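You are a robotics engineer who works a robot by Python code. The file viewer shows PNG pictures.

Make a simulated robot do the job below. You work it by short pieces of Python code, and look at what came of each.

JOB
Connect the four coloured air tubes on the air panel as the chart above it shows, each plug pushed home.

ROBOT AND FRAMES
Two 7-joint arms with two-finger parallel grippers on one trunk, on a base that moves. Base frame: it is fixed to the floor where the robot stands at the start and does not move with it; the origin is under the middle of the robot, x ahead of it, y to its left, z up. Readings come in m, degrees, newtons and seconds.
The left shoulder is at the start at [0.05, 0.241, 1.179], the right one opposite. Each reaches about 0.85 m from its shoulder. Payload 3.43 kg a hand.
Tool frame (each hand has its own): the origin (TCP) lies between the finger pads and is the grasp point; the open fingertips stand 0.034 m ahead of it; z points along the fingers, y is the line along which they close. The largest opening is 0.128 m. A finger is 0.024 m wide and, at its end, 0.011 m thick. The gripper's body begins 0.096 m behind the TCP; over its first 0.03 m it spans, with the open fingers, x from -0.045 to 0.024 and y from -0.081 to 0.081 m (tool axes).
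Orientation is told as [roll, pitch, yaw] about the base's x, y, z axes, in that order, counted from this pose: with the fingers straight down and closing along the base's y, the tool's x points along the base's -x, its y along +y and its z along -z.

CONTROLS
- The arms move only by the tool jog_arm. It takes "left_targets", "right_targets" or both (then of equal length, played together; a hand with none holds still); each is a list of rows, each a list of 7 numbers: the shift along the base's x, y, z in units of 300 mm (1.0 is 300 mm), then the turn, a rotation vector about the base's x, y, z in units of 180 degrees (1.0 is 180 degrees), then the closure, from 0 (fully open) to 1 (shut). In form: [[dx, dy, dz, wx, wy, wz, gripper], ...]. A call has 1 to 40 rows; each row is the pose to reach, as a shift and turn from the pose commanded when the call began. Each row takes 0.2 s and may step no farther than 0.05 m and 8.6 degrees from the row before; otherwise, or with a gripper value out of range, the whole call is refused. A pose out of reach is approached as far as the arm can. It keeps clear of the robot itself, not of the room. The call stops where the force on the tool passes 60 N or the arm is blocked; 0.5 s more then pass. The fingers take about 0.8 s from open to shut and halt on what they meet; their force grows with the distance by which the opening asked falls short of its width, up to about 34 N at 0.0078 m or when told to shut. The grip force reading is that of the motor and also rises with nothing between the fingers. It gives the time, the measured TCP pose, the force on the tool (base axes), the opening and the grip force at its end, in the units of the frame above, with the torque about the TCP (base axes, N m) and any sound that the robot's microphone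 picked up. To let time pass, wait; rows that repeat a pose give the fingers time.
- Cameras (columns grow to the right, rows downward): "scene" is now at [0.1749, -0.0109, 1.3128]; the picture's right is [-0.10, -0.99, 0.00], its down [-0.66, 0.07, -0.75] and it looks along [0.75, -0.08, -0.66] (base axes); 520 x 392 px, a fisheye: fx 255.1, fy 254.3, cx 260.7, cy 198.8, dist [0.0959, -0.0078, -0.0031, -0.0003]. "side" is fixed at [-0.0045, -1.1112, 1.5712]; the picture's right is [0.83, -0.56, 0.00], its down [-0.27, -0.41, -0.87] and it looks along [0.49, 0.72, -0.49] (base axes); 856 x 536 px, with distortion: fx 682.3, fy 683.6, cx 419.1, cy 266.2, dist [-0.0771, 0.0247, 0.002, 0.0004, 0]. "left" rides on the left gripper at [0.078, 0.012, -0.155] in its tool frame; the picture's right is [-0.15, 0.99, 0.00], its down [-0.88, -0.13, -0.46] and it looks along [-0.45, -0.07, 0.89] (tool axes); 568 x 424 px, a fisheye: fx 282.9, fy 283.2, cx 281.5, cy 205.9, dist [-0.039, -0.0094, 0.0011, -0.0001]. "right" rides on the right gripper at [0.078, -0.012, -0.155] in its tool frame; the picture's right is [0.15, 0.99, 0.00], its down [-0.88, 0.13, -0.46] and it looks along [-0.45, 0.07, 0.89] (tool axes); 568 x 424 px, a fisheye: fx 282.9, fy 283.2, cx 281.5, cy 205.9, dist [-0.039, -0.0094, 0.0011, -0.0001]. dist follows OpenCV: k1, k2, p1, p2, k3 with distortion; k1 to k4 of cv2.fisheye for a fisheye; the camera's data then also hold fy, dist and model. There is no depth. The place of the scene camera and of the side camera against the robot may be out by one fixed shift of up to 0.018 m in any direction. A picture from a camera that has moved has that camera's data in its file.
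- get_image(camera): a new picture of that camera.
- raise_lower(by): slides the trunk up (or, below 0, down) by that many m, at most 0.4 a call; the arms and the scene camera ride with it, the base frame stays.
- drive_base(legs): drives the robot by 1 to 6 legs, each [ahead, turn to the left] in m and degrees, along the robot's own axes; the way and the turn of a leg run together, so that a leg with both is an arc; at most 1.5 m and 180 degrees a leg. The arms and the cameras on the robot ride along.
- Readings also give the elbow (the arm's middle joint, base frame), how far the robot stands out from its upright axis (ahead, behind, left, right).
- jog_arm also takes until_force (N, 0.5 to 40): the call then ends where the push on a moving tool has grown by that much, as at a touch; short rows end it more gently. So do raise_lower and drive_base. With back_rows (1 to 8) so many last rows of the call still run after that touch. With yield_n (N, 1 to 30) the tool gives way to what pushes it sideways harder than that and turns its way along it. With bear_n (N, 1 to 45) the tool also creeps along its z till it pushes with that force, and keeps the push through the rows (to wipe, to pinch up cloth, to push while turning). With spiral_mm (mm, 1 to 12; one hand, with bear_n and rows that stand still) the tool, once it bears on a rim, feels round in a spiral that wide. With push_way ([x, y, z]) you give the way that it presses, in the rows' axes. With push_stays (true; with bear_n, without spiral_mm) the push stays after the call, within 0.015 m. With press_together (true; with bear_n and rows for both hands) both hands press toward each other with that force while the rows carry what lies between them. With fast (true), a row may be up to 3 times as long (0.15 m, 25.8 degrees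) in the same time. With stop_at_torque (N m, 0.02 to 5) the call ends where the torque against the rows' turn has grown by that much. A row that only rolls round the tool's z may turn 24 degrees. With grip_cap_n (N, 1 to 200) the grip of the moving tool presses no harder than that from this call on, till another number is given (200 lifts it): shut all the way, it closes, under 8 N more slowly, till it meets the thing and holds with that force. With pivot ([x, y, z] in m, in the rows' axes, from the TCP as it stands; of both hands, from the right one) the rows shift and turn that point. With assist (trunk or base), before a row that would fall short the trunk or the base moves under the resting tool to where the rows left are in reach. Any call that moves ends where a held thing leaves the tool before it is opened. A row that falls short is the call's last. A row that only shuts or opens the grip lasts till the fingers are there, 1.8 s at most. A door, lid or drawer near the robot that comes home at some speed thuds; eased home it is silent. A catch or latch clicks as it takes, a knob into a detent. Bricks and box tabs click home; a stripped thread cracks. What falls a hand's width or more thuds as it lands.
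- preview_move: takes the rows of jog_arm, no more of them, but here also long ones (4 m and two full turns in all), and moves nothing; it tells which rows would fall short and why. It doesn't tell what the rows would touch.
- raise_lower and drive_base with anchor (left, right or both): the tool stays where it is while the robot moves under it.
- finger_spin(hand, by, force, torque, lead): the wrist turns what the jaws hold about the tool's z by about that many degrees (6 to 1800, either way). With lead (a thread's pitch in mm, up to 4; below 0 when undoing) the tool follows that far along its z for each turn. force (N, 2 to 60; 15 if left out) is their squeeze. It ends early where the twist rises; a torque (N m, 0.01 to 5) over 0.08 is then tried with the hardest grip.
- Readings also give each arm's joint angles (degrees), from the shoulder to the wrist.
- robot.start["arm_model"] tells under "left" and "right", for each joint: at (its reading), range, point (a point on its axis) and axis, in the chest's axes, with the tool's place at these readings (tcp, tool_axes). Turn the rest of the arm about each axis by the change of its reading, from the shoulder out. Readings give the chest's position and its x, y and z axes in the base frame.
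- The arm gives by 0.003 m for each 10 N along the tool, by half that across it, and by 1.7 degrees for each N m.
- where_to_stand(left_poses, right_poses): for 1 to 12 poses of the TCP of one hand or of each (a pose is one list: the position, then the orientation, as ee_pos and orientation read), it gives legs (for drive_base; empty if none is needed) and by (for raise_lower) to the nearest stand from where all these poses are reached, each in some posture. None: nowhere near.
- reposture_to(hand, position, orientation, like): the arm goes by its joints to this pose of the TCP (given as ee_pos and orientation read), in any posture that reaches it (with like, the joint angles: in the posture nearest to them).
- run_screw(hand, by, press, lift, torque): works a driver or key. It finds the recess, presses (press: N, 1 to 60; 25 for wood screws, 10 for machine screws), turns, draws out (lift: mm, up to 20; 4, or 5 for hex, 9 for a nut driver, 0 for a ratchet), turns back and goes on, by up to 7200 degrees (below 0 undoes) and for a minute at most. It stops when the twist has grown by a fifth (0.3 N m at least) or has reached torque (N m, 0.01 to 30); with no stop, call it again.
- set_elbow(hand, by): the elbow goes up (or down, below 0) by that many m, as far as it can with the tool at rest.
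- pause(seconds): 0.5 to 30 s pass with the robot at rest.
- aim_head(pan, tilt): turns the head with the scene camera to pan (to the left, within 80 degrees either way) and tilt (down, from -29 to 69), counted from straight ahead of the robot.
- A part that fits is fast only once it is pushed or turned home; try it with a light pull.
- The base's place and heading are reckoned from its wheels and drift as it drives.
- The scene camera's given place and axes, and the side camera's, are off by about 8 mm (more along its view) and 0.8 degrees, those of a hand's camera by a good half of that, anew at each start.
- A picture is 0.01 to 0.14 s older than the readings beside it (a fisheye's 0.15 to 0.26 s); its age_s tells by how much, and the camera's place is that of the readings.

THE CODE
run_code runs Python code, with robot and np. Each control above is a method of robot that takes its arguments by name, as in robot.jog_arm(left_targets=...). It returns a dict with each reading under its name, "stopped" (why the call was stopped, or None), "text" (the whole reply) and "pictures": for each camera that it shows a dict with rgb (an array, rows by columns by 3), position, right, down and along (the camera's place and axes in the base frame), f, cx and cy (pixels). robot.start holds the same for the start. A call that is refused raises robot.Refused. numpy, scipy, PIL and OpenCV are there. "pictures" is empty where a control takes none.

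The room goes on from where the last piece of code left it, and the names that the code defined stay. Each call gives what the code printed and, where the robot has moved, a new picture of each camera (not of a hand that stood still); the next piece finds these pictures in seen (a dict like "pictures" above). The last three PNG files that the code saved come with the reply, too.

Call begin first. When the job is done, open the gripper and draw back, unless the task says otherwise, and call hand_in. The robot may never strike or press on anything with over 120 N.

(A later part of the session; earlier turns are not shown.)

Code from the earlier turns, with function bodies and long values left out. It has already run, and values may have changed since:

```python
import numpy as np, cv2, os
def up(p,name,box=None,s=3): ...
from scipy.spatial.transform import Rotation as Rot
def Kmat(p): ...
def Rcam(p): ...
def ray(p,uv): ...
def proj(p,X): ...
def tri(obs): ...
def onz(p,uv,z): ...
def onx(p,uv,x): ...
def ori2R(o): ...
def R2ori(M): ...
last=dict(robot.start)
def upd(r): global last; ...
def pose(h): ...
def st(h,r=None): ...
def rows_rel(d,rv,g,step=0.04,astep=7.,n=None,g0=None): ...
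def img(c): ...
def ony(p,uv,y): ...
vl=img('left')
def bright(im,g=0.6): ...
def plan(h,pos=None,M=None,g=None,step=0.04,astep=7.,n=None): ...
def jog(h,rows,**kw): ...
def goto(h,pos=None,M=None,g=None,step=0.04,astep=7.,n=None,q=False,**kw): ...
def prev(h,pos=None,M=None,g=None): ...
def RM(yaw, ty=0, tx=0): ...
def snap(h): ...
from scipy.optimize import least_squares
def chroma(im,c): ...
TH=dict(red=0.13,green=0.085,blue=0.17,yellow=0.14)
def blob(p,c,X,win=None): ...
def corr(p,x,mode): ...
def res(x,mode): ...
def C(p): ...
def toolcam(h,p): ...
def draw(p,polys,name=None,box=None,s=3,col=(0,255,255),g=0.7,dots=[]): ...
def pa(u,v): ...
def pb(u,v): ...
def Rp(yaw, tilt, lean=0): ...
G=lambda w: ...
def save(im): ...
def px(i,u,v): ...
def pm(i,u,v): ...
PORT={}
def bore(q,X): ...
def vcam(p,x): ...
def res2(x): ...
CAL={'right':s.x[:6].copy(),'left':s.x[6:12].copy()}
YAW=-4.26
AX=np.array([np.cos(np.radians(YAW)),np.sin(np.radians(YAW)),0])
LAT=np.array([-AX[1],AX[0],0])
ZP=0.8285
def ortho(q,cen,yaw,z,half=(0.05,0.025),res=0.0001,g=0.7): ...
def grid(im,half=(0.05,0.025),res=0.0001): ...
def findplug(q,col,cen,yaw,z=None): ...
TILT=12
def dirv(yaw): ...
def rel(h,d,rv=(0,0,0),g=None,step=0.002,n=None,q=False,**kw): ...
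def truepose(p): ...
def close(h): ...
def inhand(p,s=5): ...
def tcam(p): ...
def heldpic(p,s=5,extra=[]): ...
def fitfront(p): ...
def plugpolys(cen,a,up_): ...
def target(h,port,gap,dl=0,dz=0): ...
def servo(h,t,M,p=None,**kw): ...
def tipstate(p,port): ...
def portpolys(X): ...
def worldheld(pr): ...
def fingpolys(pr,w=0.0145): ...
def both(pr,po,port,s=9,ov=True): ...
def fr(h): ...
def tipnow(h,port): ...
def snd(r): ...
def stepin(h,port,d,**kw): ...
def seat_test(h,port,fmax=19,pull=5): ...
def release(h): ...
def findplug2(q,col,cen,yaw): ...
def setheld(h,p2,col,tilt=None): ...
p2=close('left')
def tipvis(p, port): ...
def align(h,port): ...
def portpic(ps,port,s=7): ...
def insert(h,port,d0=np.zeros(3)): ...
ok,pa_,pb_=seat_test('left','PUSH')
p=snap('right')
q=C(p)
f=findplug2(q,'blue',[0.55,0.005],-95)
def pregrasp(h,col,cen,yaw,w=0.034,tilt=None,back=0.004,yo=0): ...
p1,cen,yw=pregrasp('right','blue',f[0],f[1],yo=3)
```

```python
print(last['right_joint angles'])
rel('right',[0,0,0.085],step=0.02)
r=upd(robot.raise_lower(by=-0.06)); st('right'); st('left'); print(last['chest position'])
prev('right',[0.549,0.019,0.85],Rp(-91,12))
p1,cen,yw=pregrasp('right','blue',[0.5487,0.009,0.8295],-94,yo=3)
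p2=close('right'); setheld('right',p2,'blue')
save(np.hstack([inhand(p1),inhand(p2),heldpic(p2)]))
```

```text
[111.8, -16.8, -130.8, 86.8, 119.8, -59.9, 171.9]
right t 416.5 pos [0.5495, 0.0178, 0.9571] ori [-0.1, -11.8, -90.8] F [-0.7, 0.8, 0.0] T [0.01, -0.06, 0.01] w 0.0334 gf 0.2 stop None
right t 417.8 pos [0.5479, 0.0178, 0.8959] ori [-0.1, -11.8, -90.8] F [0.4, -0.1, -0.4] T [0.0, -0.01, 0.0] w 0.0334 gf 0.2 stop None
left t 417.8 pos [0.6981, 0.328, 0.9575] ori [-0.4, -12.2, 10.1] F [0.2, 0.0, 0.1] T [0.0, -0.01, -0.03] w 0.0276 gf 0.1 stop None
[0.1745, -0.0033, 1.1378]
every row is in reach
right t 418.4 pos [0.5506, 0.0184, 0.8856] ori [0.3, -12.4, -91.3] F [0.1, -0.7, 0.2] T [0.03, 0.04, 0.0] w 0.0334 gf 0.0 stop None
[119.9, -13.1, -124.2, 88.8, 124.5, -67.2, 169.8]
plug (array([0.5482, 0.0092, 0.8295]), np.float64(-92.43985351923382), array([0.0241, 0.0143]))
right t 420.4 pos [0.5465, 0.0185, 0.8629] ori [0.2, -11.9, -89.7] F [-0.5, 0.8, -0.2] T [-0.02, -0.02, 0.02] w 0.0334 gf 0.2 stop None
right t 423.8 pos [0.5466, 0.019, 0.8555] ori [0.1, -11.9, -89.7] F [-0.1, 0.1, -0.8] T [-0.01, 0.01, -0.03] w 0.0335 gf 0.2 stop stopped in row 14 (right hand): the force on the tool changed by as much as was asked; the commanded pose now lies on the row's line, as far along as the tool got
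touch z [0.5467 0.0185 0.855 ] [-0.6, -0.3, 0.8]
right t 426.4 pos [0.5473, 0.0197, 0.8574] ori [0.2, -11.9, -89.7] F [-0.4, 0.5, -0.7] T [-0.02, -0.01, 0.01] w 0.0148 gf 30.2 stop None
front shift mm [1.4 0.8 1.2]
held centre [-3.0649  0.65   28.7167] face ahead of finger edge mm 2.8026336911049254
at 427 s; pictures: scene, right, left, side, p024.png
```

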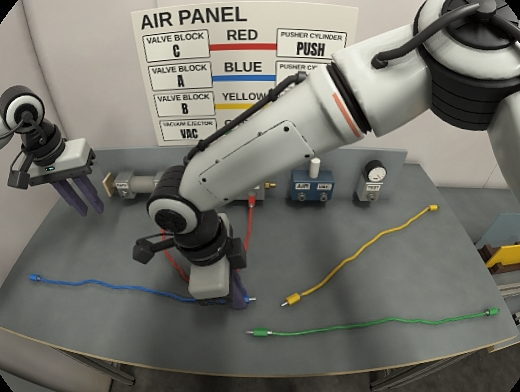

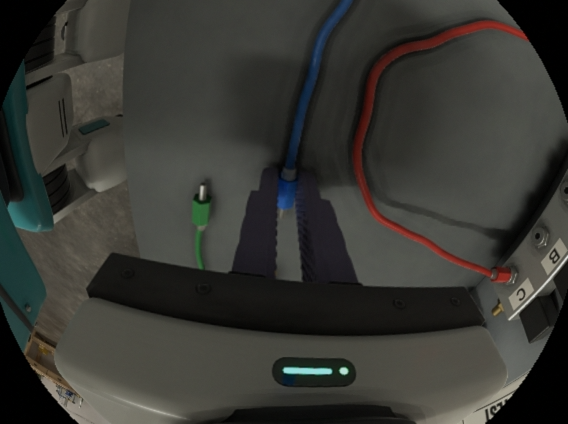

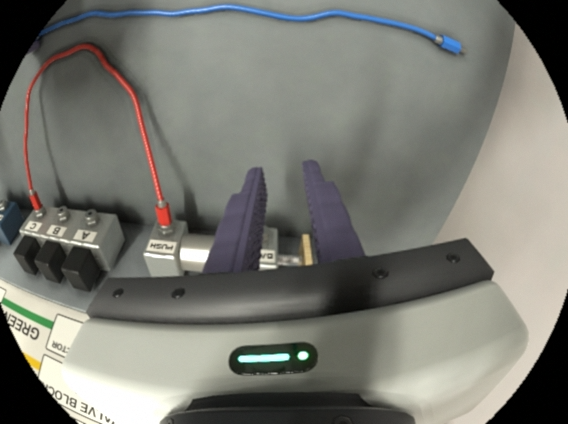

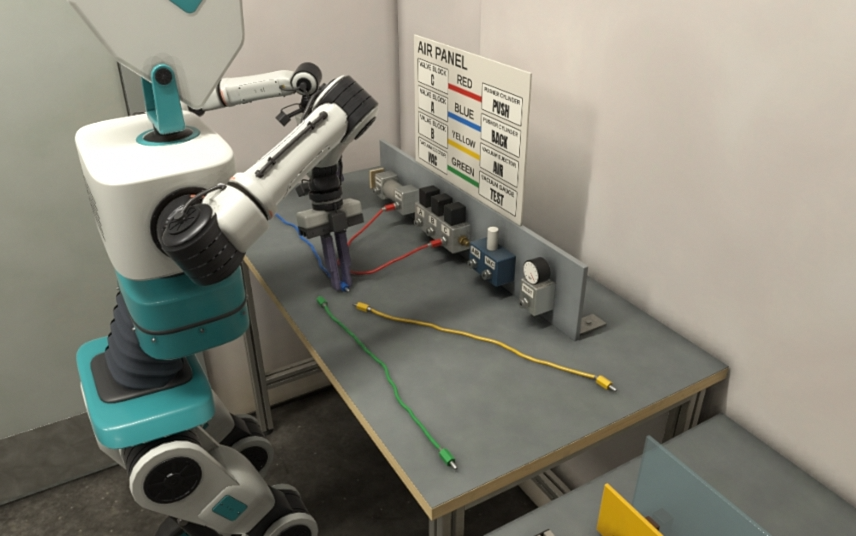

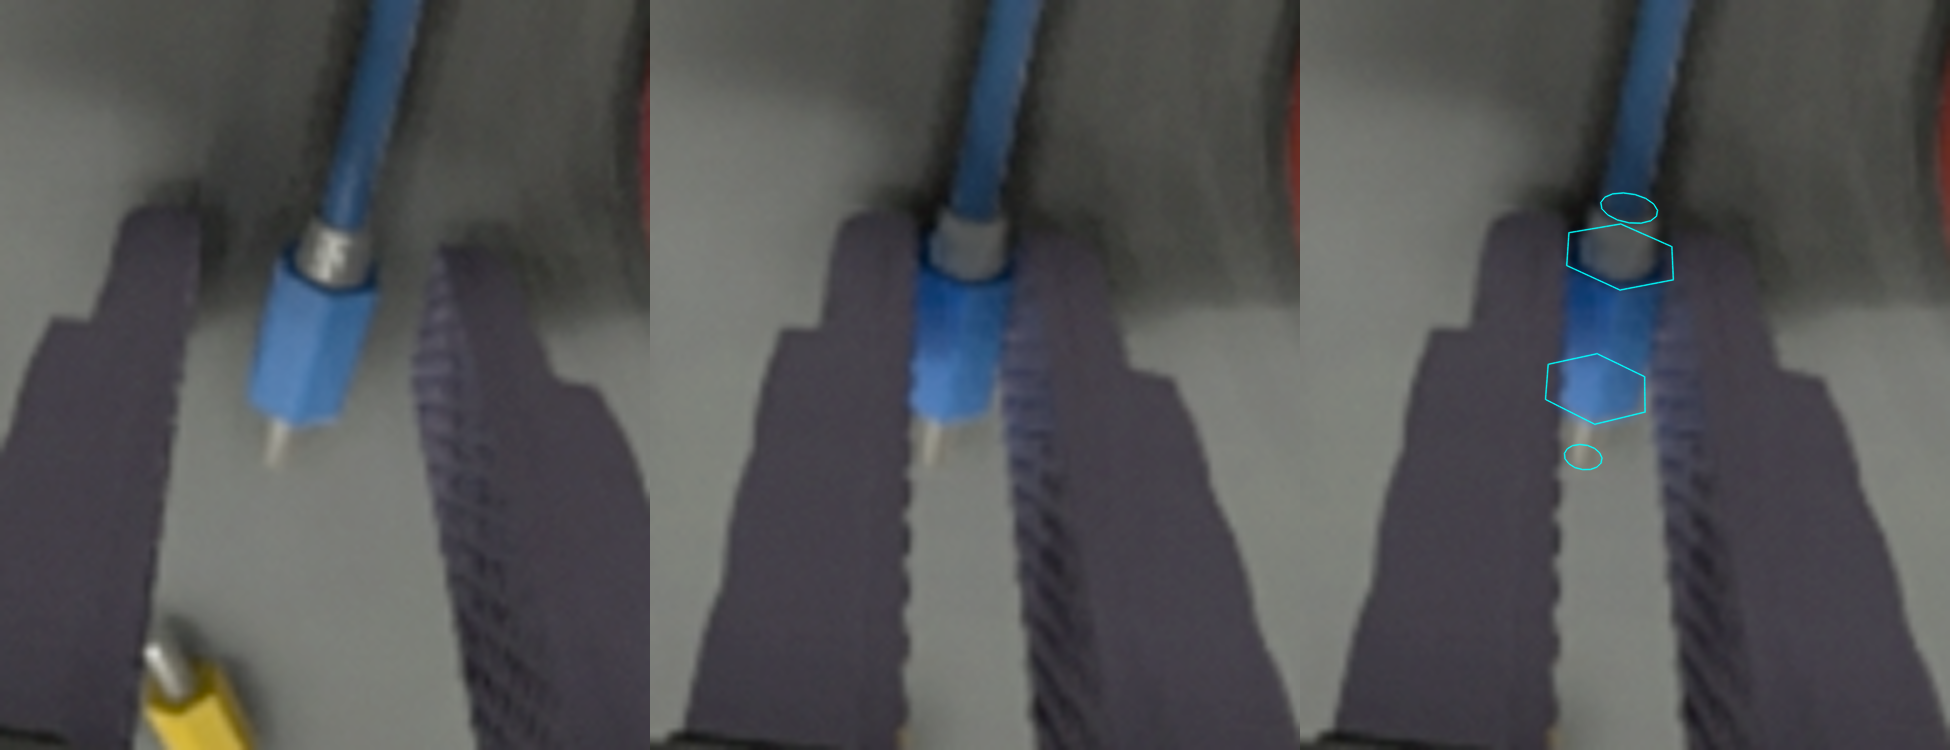

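```python
DZ=0.001
t,M=target('right','A',0.03,dz=DZ); print(t)
goto('right',[0.555,0.02,0.96],step=0.015)
goto('right',[0.65,0.05,0.98],Rp(-45,12),step=0.012,astep=4); print(last['right_joint angles'])
prev('right',t,M)
goto('right',t+[-0.01,0,0.02],M,step=0.012,astep=4)
goto('right',t,M,step=0.006); print(last['right_joint angles'])
ps=align('right','A'); save(portpic(ps,'A'))
```

```text
[0.7228 0.0944 0.904 ]
right t 428.7 pos [0.5567, 0.0178, 0.9598] ori [0.2, -11.8, -89.6] F [1.2, 0.3, 0.2] T [0.0, -0.01, -0.02] w 0.0148 gf 30.2 stop None
right t 431.5 pos [0.649, 0.0536, 0.9778] ori [-0.3, -12.4, -44.8] F [-0.2, 0.1, 0.0] T [-0.03, -0.01, -0.01] w 0.0147 gf 30.4 stop None
[117.9, -12.6, -113.3, 68.2, 115.8, -81.0, 114.0]
every row is in reach
right t 434.2 pos [0.712, 0.0929, 0.925] ori [0.4, -11.8, -4.5] F [-0.1, 0.1, -0.4] T [-0.02, -0.04, 0.03] w 0.0148 gf 30.5 stop None
right t 436.0 pos [0.7216, 0.0928, 0.9042] ori [-0.2, -11.8, -4.0] F [1.0, 0.2, 0.8] T [-0.02, 0.03, -0.01] w 0.0148 gf 30.0 stop None
[89.3, -16.6, -89.1, 47.0, 78.2, -85.4, 64.7]
  by pose [-25.9  -0.9   1.7] camera correction [-0.2  0.2 -0.2] contrast 27
  by pose [-25.9  -0.9   1.7] camera correction [0.  0.2 0. ] contrast 24
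  final by pose [-25.9  -0.9   1.7] [-0.1, -12.3, -4.2]
at 440 s; pictures: scene, right, side, p025.png
```

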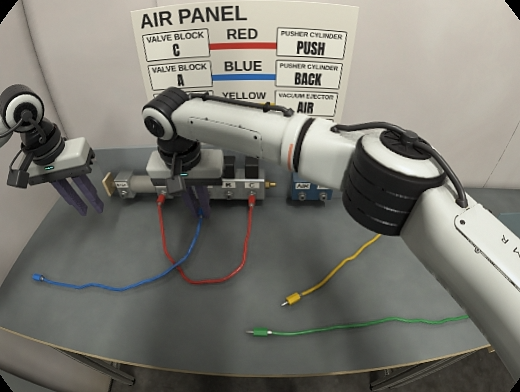

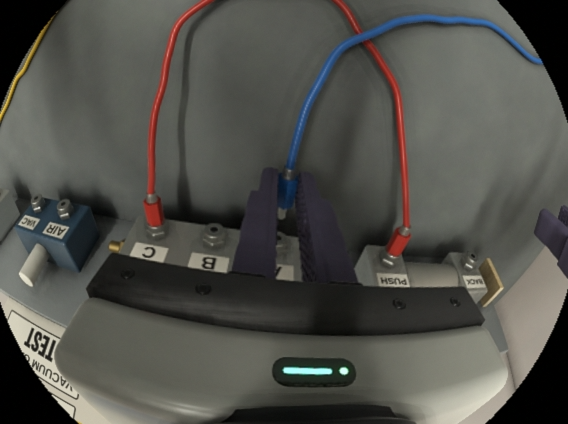

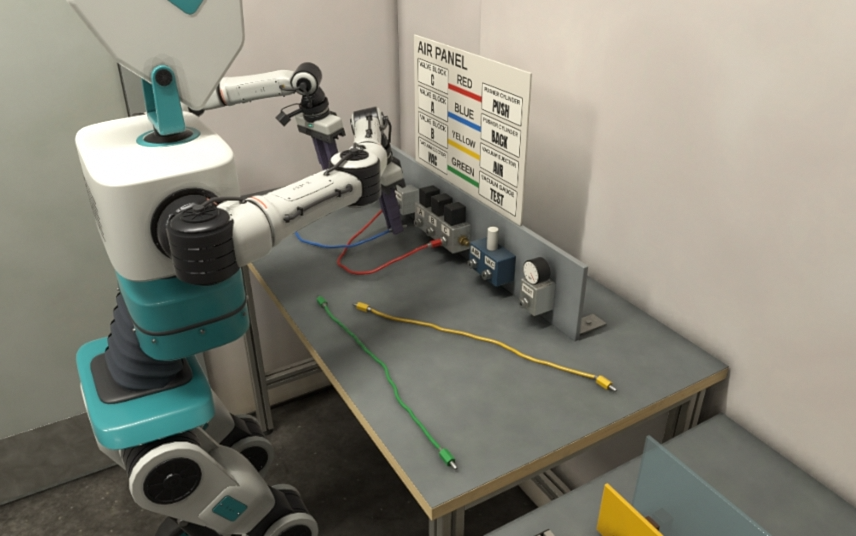

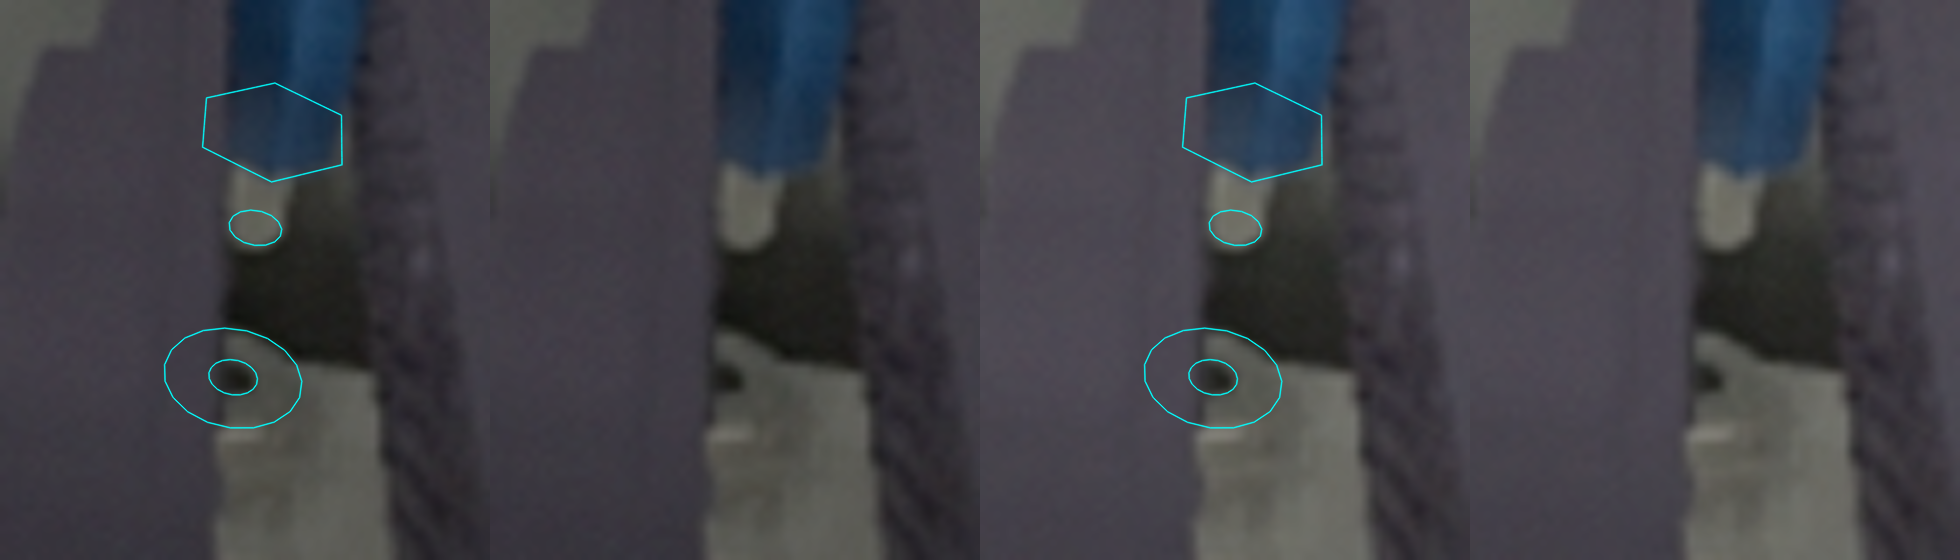

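```python
print(last['right_joint angles'],last['right_elbow'],last['chest position'])
t,M=target('right','A',-0.026,dz=DZ)
print(robot.preview_move(right_targets=plan('right',t,M,step=0.005))['text'])
print(robot.where_to_stand(right_poses=[list(t)+list(R2ori(M))])['text'])
```

```text
[89.4, -17.6, -89.1, 44.9, 77.9, -85.0, 63.7] [0.5078, -0.1471, 1.1333] [0.1747, -0.0006, 1.1364]
right hand would fall short: row 1, 2, 3, 4, 5, 6, 7, 8, 9, 10, 11 (row 1: the arm would meet the robot's body; short by 0.005 m and 0.0 degrees; no clear posture reaches the last pose from here; it does with the base 0.1 m ahead and 0.0 to the left; it does with the tool turned by [10.0, -11.0, 2.0] degrees about the base axes; with assist the robot looks for a place from which the rows are in reach)
legs: [[0.0, 63.4], [0.1677, 0.0], [0.0, -63.4]]
by: 0.0
at 440 s; pictures: scene, side
```

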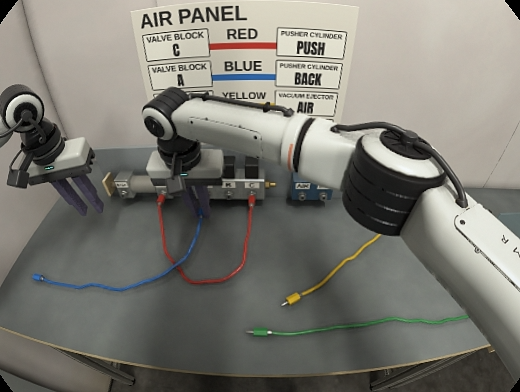

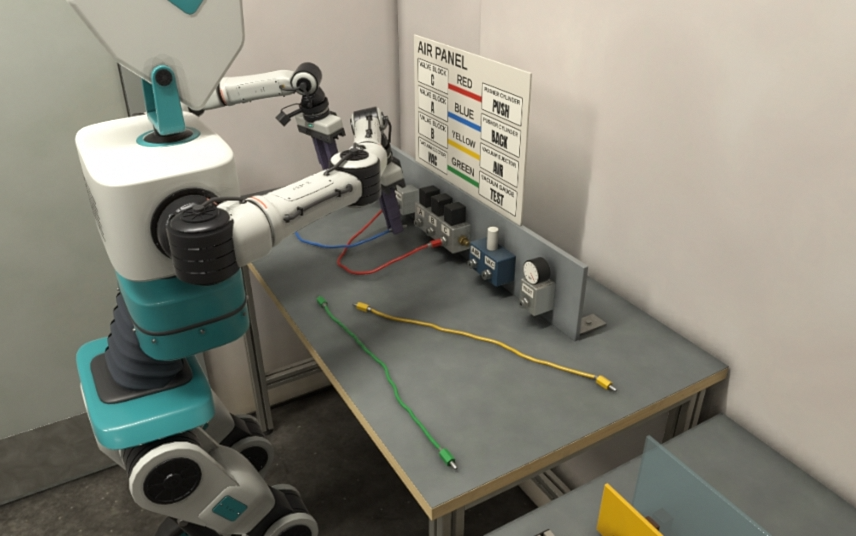

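```python
rel('right',-0.01*AX,step=0.005)
r=upd(robot.drive_base(legs=[[0,12]],anchor='both')); print(r['text'])
upd(robot.aim_head(pan=-12,tilt=42))
def refit(ps,ports,show=True):
    global YAW,AX,LAT
    ob=[];tiles=[]
    for p in ps:
        q=C(p)
        for n in ports:
            X=PORT[n]; uv=proj(q,X)
            if np.linalg.norm(X-q['position'])>0.33 or uv[1]>265: continue
            b=bore(q,X)
            if b is None or b[1]<30: continue
            ob.append((q,n,b[0])); t=b[2].copy(); cv2.putText(t,f'{n} {b[1]:.0f}',(2,12),0,0.42,(255,255,0),1); tiles.append(t)
    c0=PORT['B'].copy()
    def T(x,X): return c0+Rot.from_euler('z',x[2]).apply(X-c0)+[x[0],x[1],0]
    s_=least_squares(lambda x:np.r_[np.concatenate([proj(q,T(x,PORT[n]))-uv for q,n,uv in ob]),x[2]/0.01],np.zeros(3),x_scale=0.001,loss='soft_l1')
    print('shift mm',s_.x[:2]*1000,'deg',np.degrees(s_.x[2]),'res',s_.fun.round(1))
    if show: save(np.hstack(tiles))
    return {n:T(s_.x,X) for n,X in PORT.items()},np.degrees(s_.x[2])
pr=snap('right'); pl=snap('left')
save(np.hstack([draw(C(p),sum([portpolys(X) for X in PORT.values()],[]),None,(20,130,540,300),2) for p in(pr,pl)]))
```

```text
right t 440.4 pos [0.7182, 0.0945, 0.9052] ori [-0.1, -12.3, -4.1] F [-0.9, 0.5, -0.5] T [-0.02, 0.02, 0.01] w 0.0148 gf 29.7 stop None
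t: 443.2
left_ee_pos: [0.6984, 0.3267, 0.9578]
left_orientation: [-0.2, -12.2, 10.0]
left_ft_force: [0.1, -0.2, 1.3]
left_wrist_torque: [0.0, 0.01, 0.01]
left_gripper_width: 0.0276
left_grip_force: 0.1
left_joint angles: [90.6, 42.9, -81.3, 87.0, -98.6, 90.4, -135.1]
left_elbow: [0.4, 0.4741, 1.1392]
right_ee_pos: [0.7194, 0.091, 0.9051]
right_orientation: [-0.3, -12.2, -4.2]
right_ft_force: [0.1, -0.1, 0.3]
right_wrist_torque: [0.02, 0.02, 0.0]
right_gripper_width: 0.0147
right_grip_force: 29.4
right_joint angles: [89.4, 3.5, -89.1, 69.0, 77.3, -88.4, 78.3]
right_elbow: [0.5667, -0.1856, 1.1338]
trunk travel left (down, up): [-0.306, 0.095]
robot x, y, heading: [0.1771, -0.0024, 8.5]
stands out: [0.59, 0.28, 0.504, 0.3]
chest position: [0.1759, -0.0017, 1.1357]
chest axes: [[0.989, 0.1479, 0.0], [-0.1479, 0.989, 0.0001], [0.0, -0.0001, 1.0]]
head pan, tilt: [0.1, 42.1]
at 445 s; pictures: scene, right, side
```

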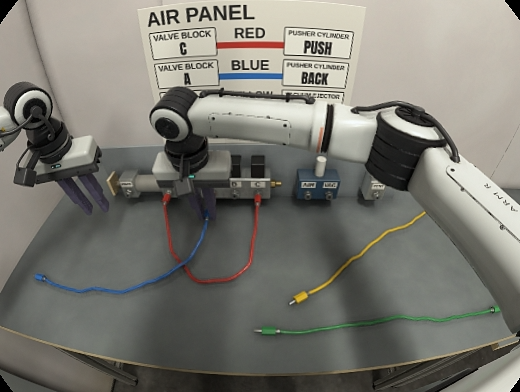

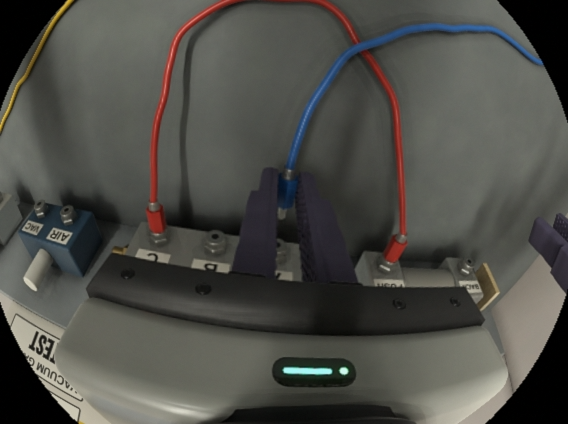

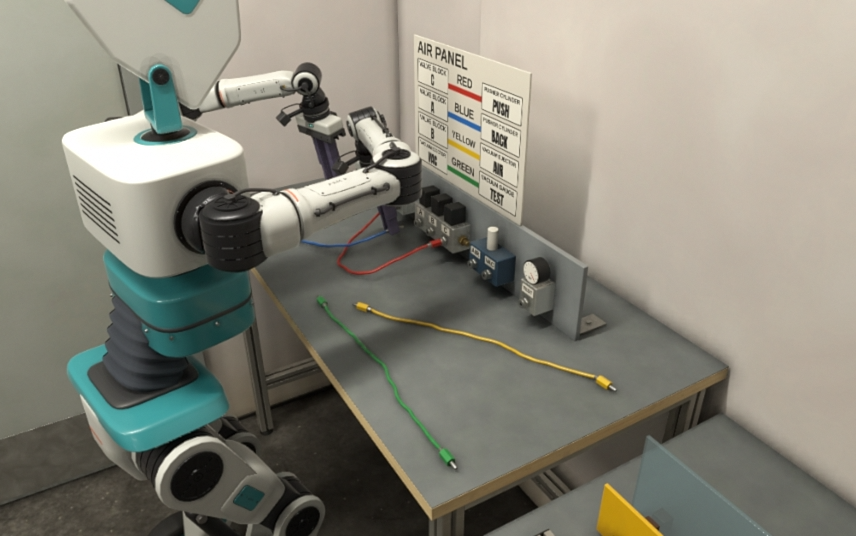

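```python
newP,dth=refit([pr,pl],['A','B','BACK','AIR'])
save(np.vstack([draw(C(p),sum([portpolys(X) for X in newP.values()],[]),None,(20,130,540,300),3.4) for p in(pr,pl)]))
t,M=target('right','A',-0.026,dz=DZ)
print(robot.preview_move(right_targets=plan('right',t,M,step=0.005))['text'])
```

```text
shift mm [ 0.6803 -2.3187] deg 0.0 res [ 0. -0.  0.]
every row is in reach
at 445 s; pictures: scene, side, p027.png, p028.png
```

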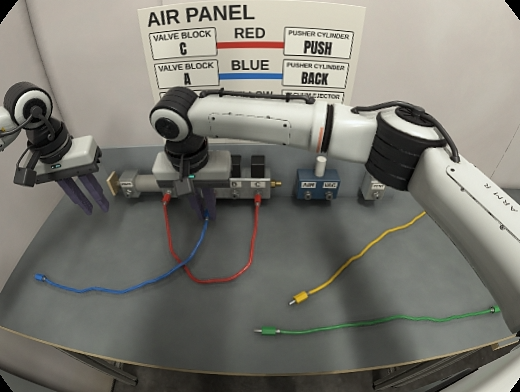

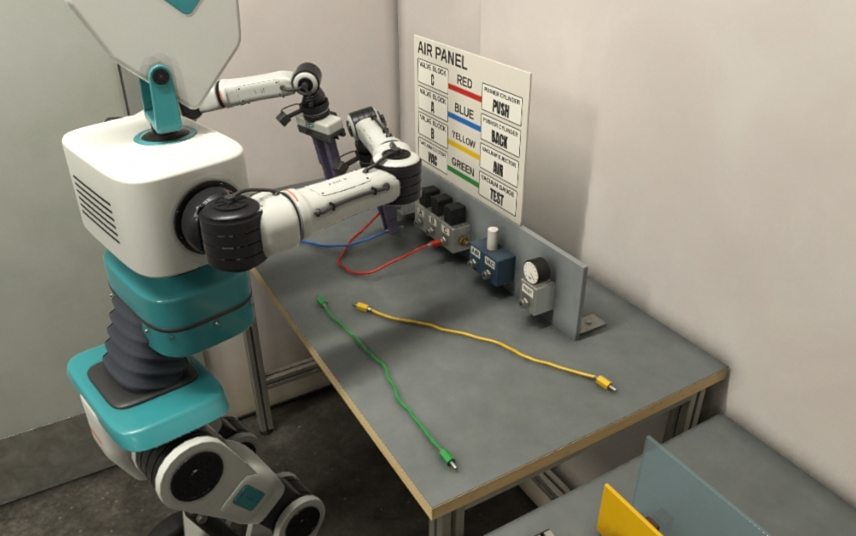

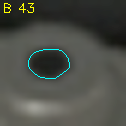

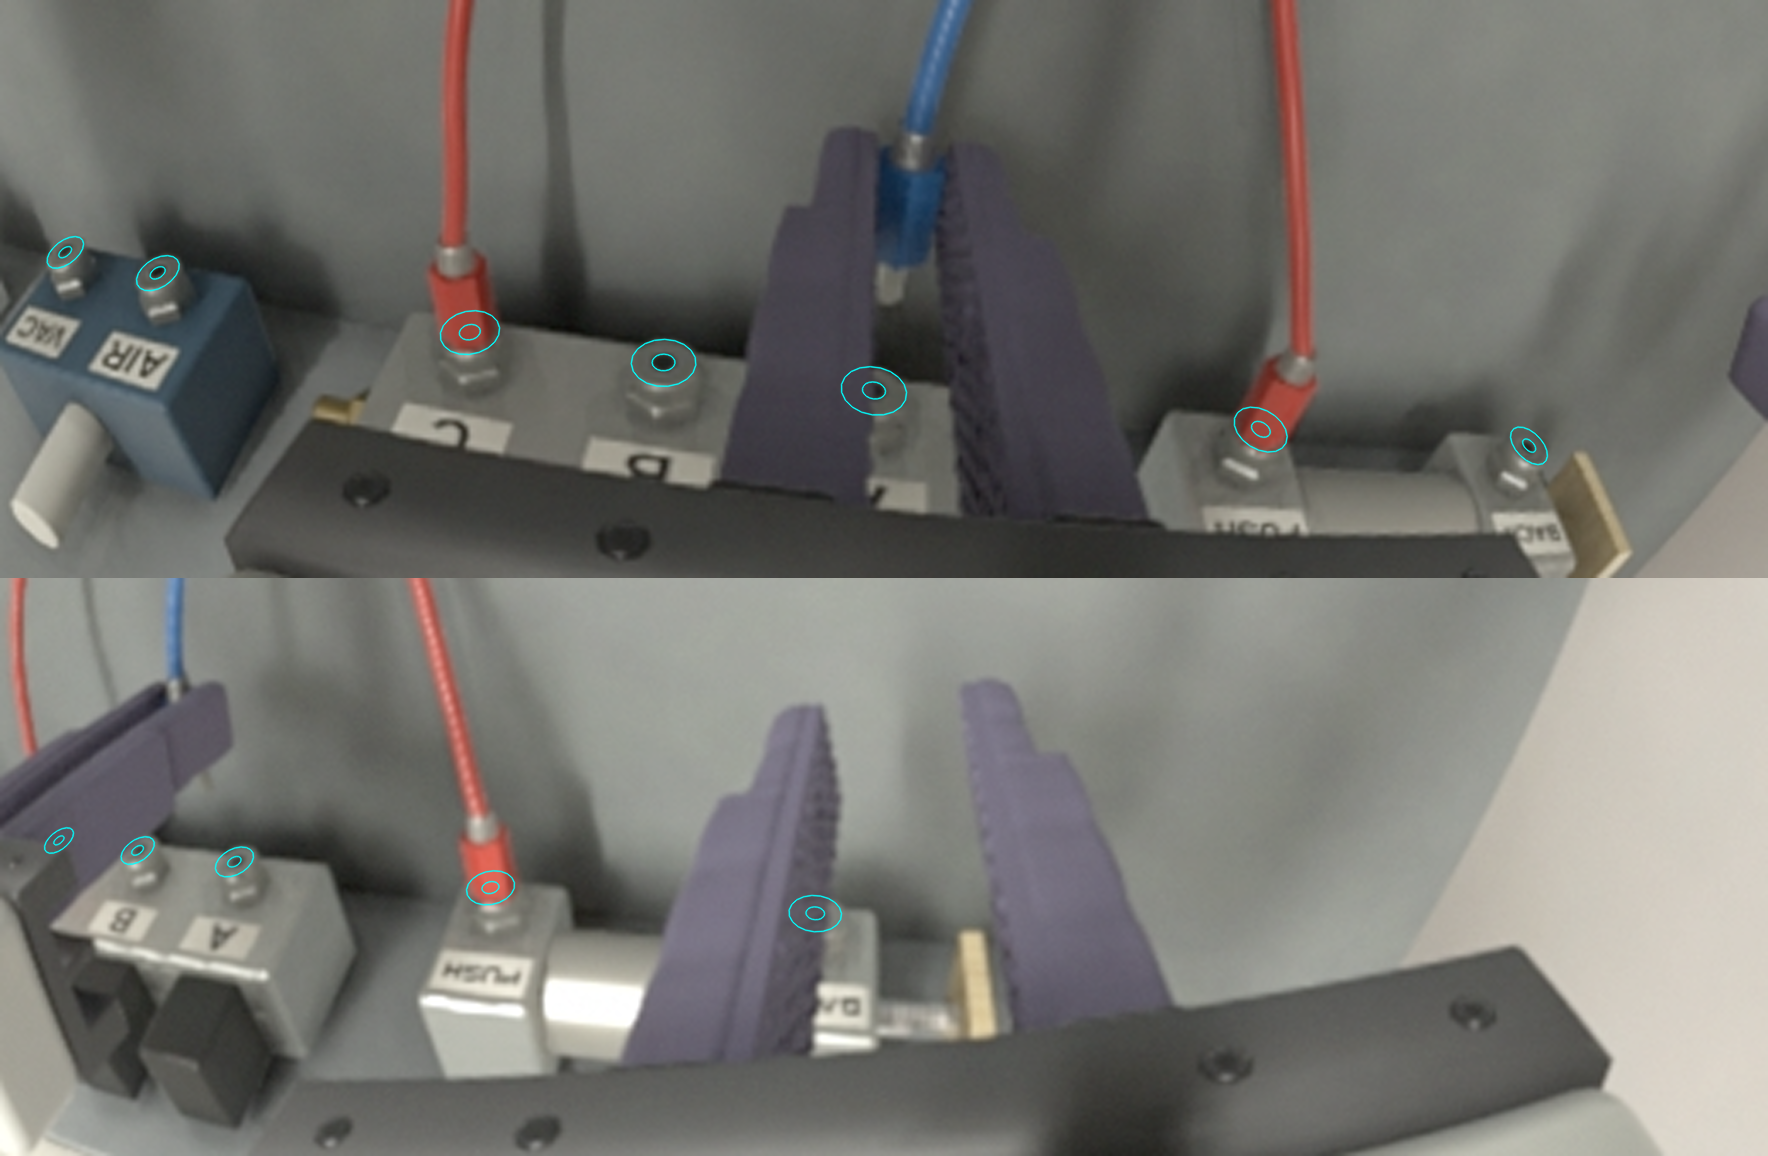

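```python
PORT0={k:v.copy() for k,v in PORT.items()}
PORT.update(newP)
ps=align('right','A'); save(portpic(ps,'A'))
```

```text
by pose [-15.8   1.2  -0. ] camera correction [ 0.3 -1.3  0.2] contrast 33
  by pose [-10.3   1.5   2.6] camera correction [ 0.1 -1.4 -0. ] contrast 34
  final by pose [-3.6  0.   0.6] [0.1, -12.3, -4.3]
at 451 s; pictures: scene, right, side, p029.png
```

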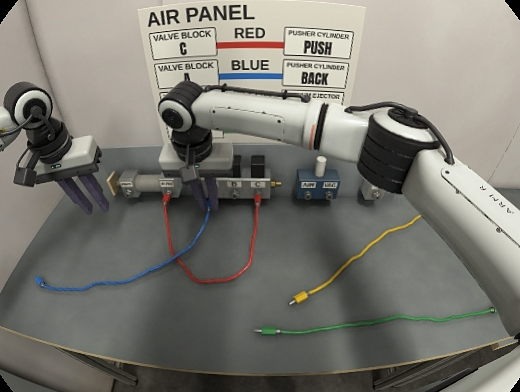

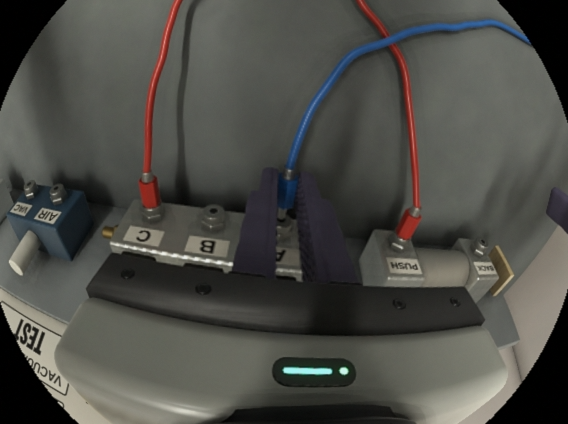

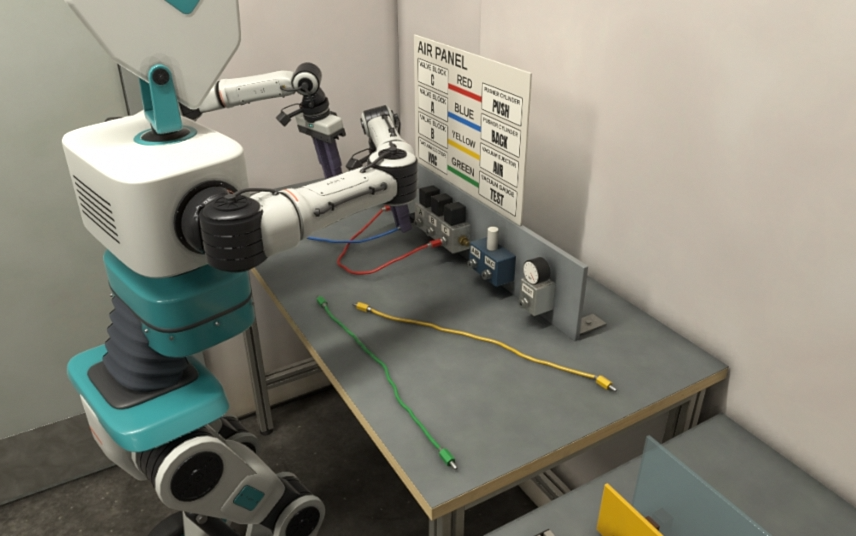

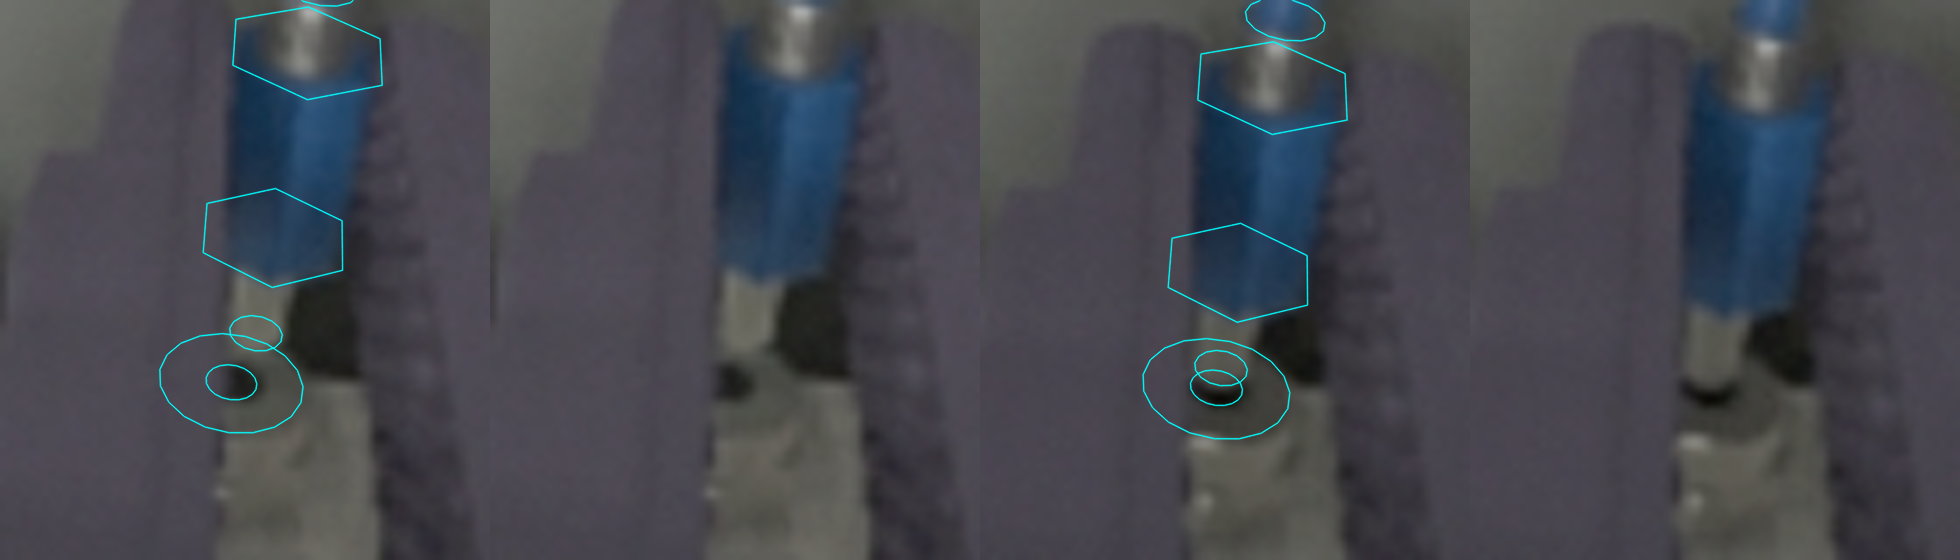

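```python
def finish(h,port,d0=np.zeros(3)):
    res_=insert(h,port,d0); print(res_)
    if res_!='snap':
        save(portpic([snap(h)],port)); return False
    ok,pa_,pb_=seat_test(h,port); print('holds',ok)
    if ok:
        pc_=release(h); save(portpic([pb_,pc_],port))
    return ok
ok=finish('right','A',0.0002*LAT)
```

```text
[-1.3  1.6  0.4] F [ 0.2  0.  -0.7] T [-0.01, 0.01, 0.02] w 0.0147 [] None
[0.9 1.7 0.2] F [-1.8 -1.6  0.5] T [-0.02, 0.03, -0.09] w 0.0147 [] None
[2.2 0.  1.8] F [-3.3 -2.  -0.8] T [-0.02, 0.08, -0.07] w 0.0147 [] None
[3.2 0.8 0.2] F [-4.  -0.2  0.5] T [-0.01, 0.11, -0.05] w 0.0147 [] None
[5.  1.2 0.1] F [-2.9 -1.  -0.4] T [-0.01, 0.1, 0.0] w 0.0147 [] None
[ 6.   1.1 -0.5] F [-5.2 -1.6 -0.6] T [-0.01, 0.17, -0.05] w 0.0147 [] None
[7.6 1.2 0.8] F [-7.2 -1.8  0.2] T [0.0, 0.22, -0.06] w 0.0147 [] None
[8.6 1.3 0.3] F [-10.2  -3.    0.7] T [-0.04, 0.27, -0.09] w 0.0147 [] None
[8.4 1.6 0. ] F [-13.   -2.3   1.9] T [-0.03, 0.28, -0.06] w 0.0147 [] None
[11.1  1.2  1.4] F [-10.7   1.1  -1.6] T [0.02, 0.36, -0.01] w 0.0147 ['heard: snap'] None
snap
[12.9 -0.2  0.7] F [-12.6  -1.1  -1.1] T [0.02, 0.41, -0.07] w 0.0147 [] None
[12.9 -0.3  0.7] F [-15.3  -2.5   1.3] T [-0.06, 0.42, -0.13] w 0.0148 [] None
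[12.9 -0.2  0.5] F [-15.4  -2.1  -0.1] T [0.01, 0.49, -0.09] w 0.0147 [] None
[12.9 -0.3  0.5] F [-19.4  -2.5   1.9] T [-0.01, 0.56, -0.14] w 0.0148 [] None
[13.  -0.2  0.6] F [-13.1  -0.7  -0.4] T [-0.01, 0.47, -0.11] w 0.0148 [] None
[12.9 -0.4  0.7] F [-6.3  2.9 -0.3] T [0.1, 0.27, 0.04] w 0.0148 [] None
[11.9 -0.3  1.4] F [-0.   1.7  0.1] T [0.08, 0.11, 0.08] w 0.0148 [] None
[11.9 -0.3  1.4] F [ 1.6  3.  -0.2] T [0.13, 0.07, 0.08] w 0.0148 [] None
[11.8 -0.3  1.4] F [ 3.6  3.6 -1.1] T [0.1, -0.04, 0.05] w 0.0148 [] None
[11.7 -0.3  1.5] F [ 8.   3.8 -0.6] T [0.09, -0.1, 0.07] w 0.0148 [] None
[11.7 -0.2  1.5] F [ 4.4  4.1 -2.2] T [0.12, -0.03, 0.1] w 0.0147 [] None
[11.8 -0.3  1.4] F [-2.6  0.8 -1.4] T [0.1, 0.14, -0.02] w 0.0147 [] None
holds True
right t 479.5 pos [0.7392, 0.0919, 0.9744] ori [0.2, -11.9, -4.4] F [-0.3, 0.1, -0.1] T [-0.04, 0.0, 0.04] w 0.0283 gf 0.0 stop None
at 479 s; pictures: scene, right, side, p030.png
```

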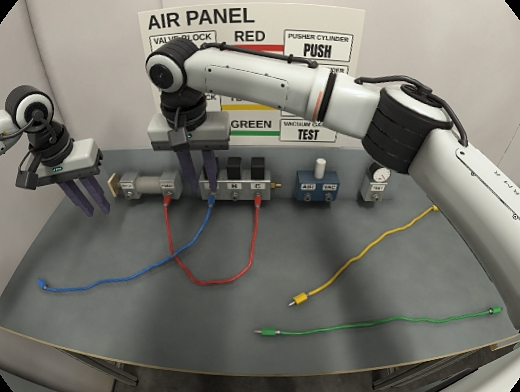

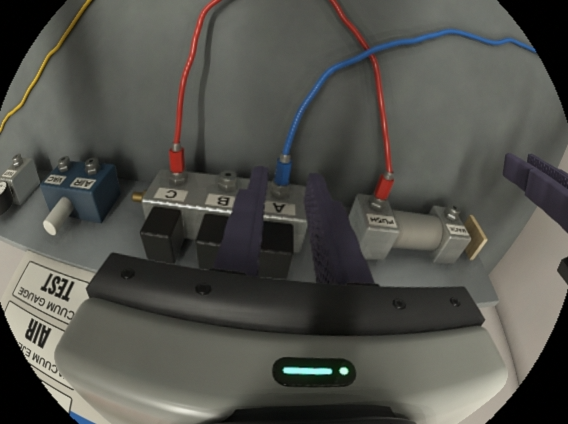

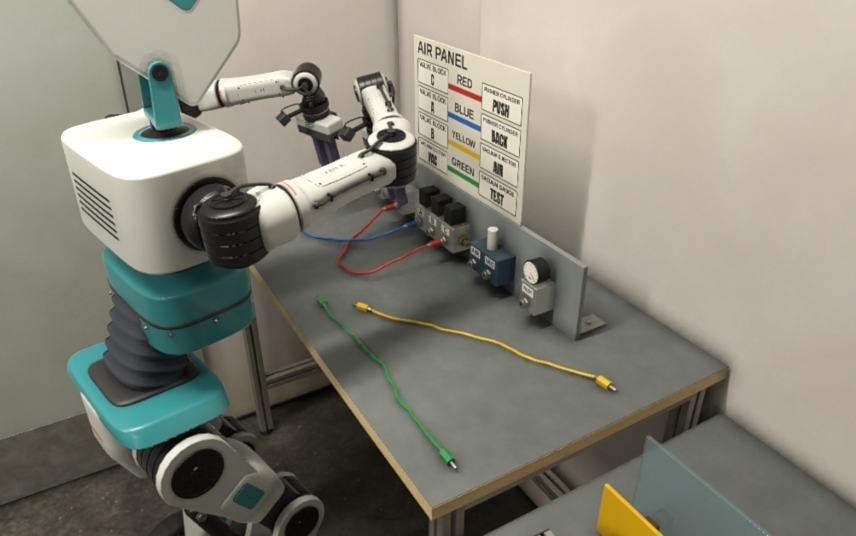

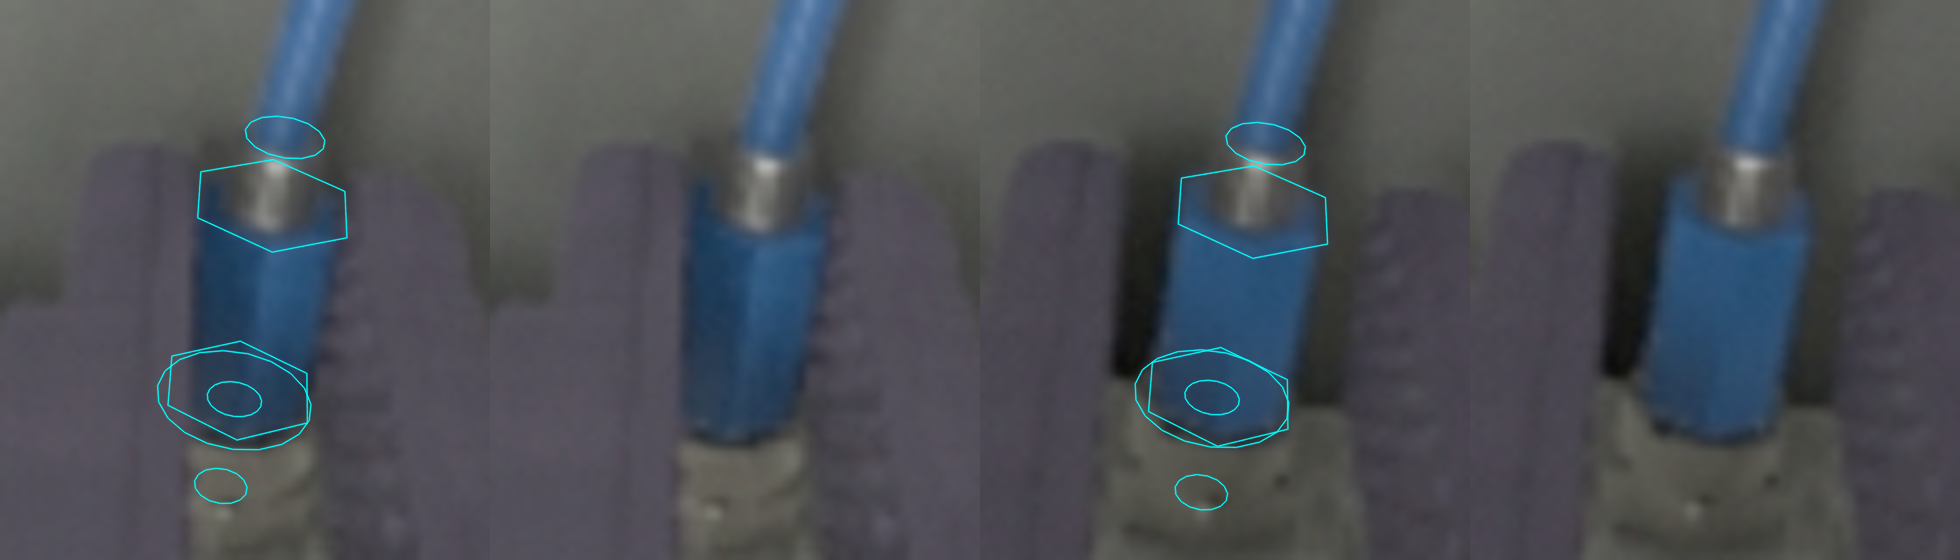

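```python
goto('right',[0.66,-0.16,1.02],Rp(-4,12),step=0.03)
S2=img('scene'); print(onz(S2,(42,284),0.829))
goto('left',[0.64,0.38,0.96],Rp(40,12),g=G(0.06),step=0.02,astep=5); print(last['left_joint angles'],last['left_elbow'],last['stands out'])
p=snap('left'); q=C(p); f=findplug2(q,'blue',onz(S2,(42,284),0.829),45); print(f)
if f: save(grid(ortho(q,f[0],f[1],ZP)[0]))
```

```text
right t 481.9 pos [0.6569, -0.1603, 1.0202] ori [0.0, -12.1, -3.8] F [0.4, -0.4, -0.2] T [0.01, -0.03, -0.02] w 0.0283 gf 0.0 stop None
[0.5828 0.4781 0.829 ]
left t 483.8 pos [0.639, 0.3809, 0.9615] ori [-0.1, -11.9, 40.4] F [-0.3, -0.2, -0.7] T [0.0, 0.02, 0.01] w 0.0599 gf 0.0 stop None
[90.4, 53.5, -81.0, 98.3, -100.2, 96.3, -104.8] [0.3524, 0.5084, 1.1437] [0.553, 0.28, 0.544, 0.534]
(array([0.5726, 0.483 , 0.8295]), np.float64(59.745532953589844), array([0.0244, 0.0152]))
at 484 s; pictures: scene, right, left, side, p031.png
```

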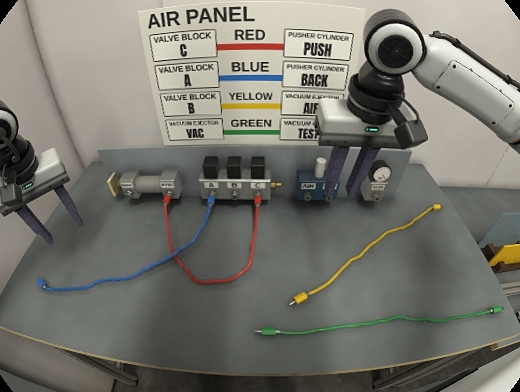

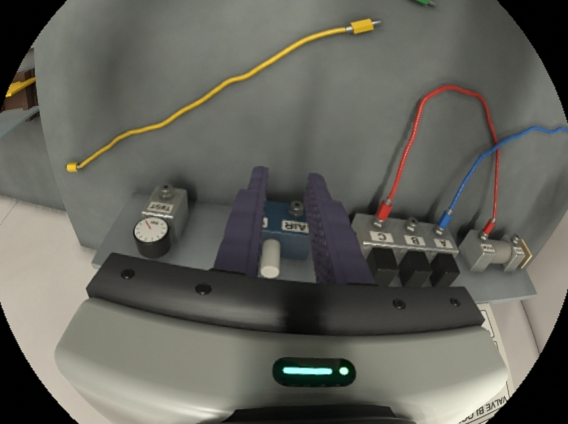

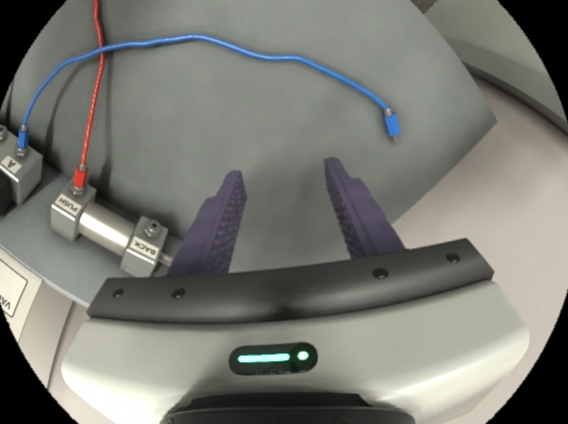

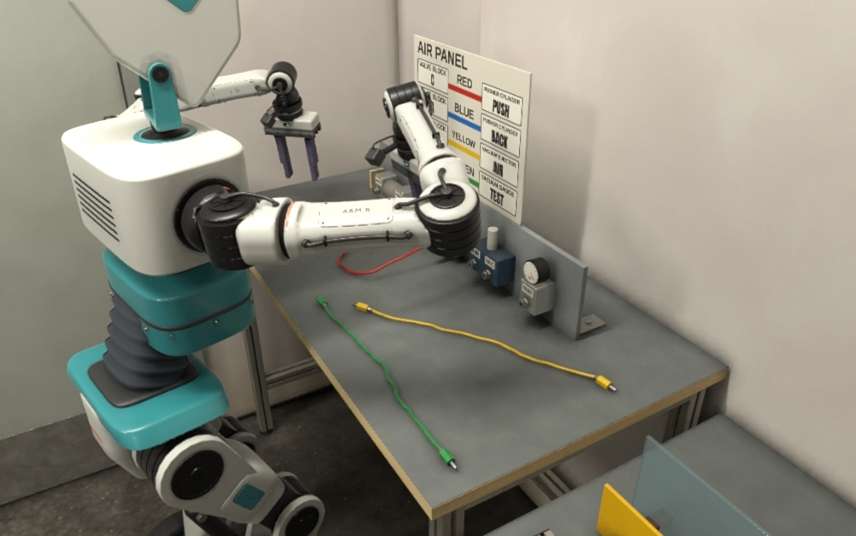

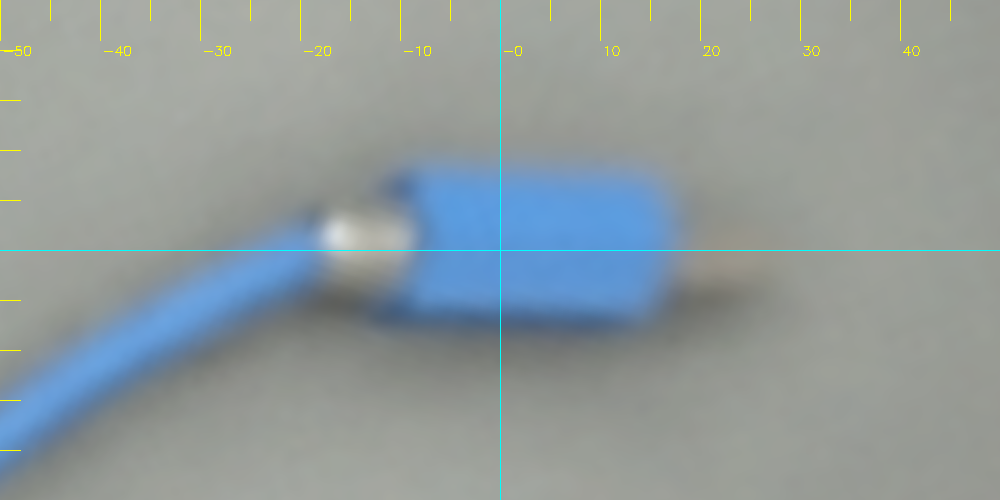

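```python
q0=dict(vl); q0['h']='left'; q0=corr(q0,CAL['left'],'cam')
save(draw(q0,[],None,(320,0,480,160),6))
for uv in [(364,20),(365,78),(366,93),(371,97),(372,130)]: print(uv,onz(q0,uv,0))
```

```text
(364, 20) [0.0641 0.6959 0.    ]
(365, 78) [0.3099 0.6676 0.    ]
(366, 93) [0.3716 0.6657 0.    ]
(371, 97) [0.3891 0.6854 0.    ]
(372, 130) [0.527  0.6798 0.    ]
at 484 s; pictures: p032.png
```

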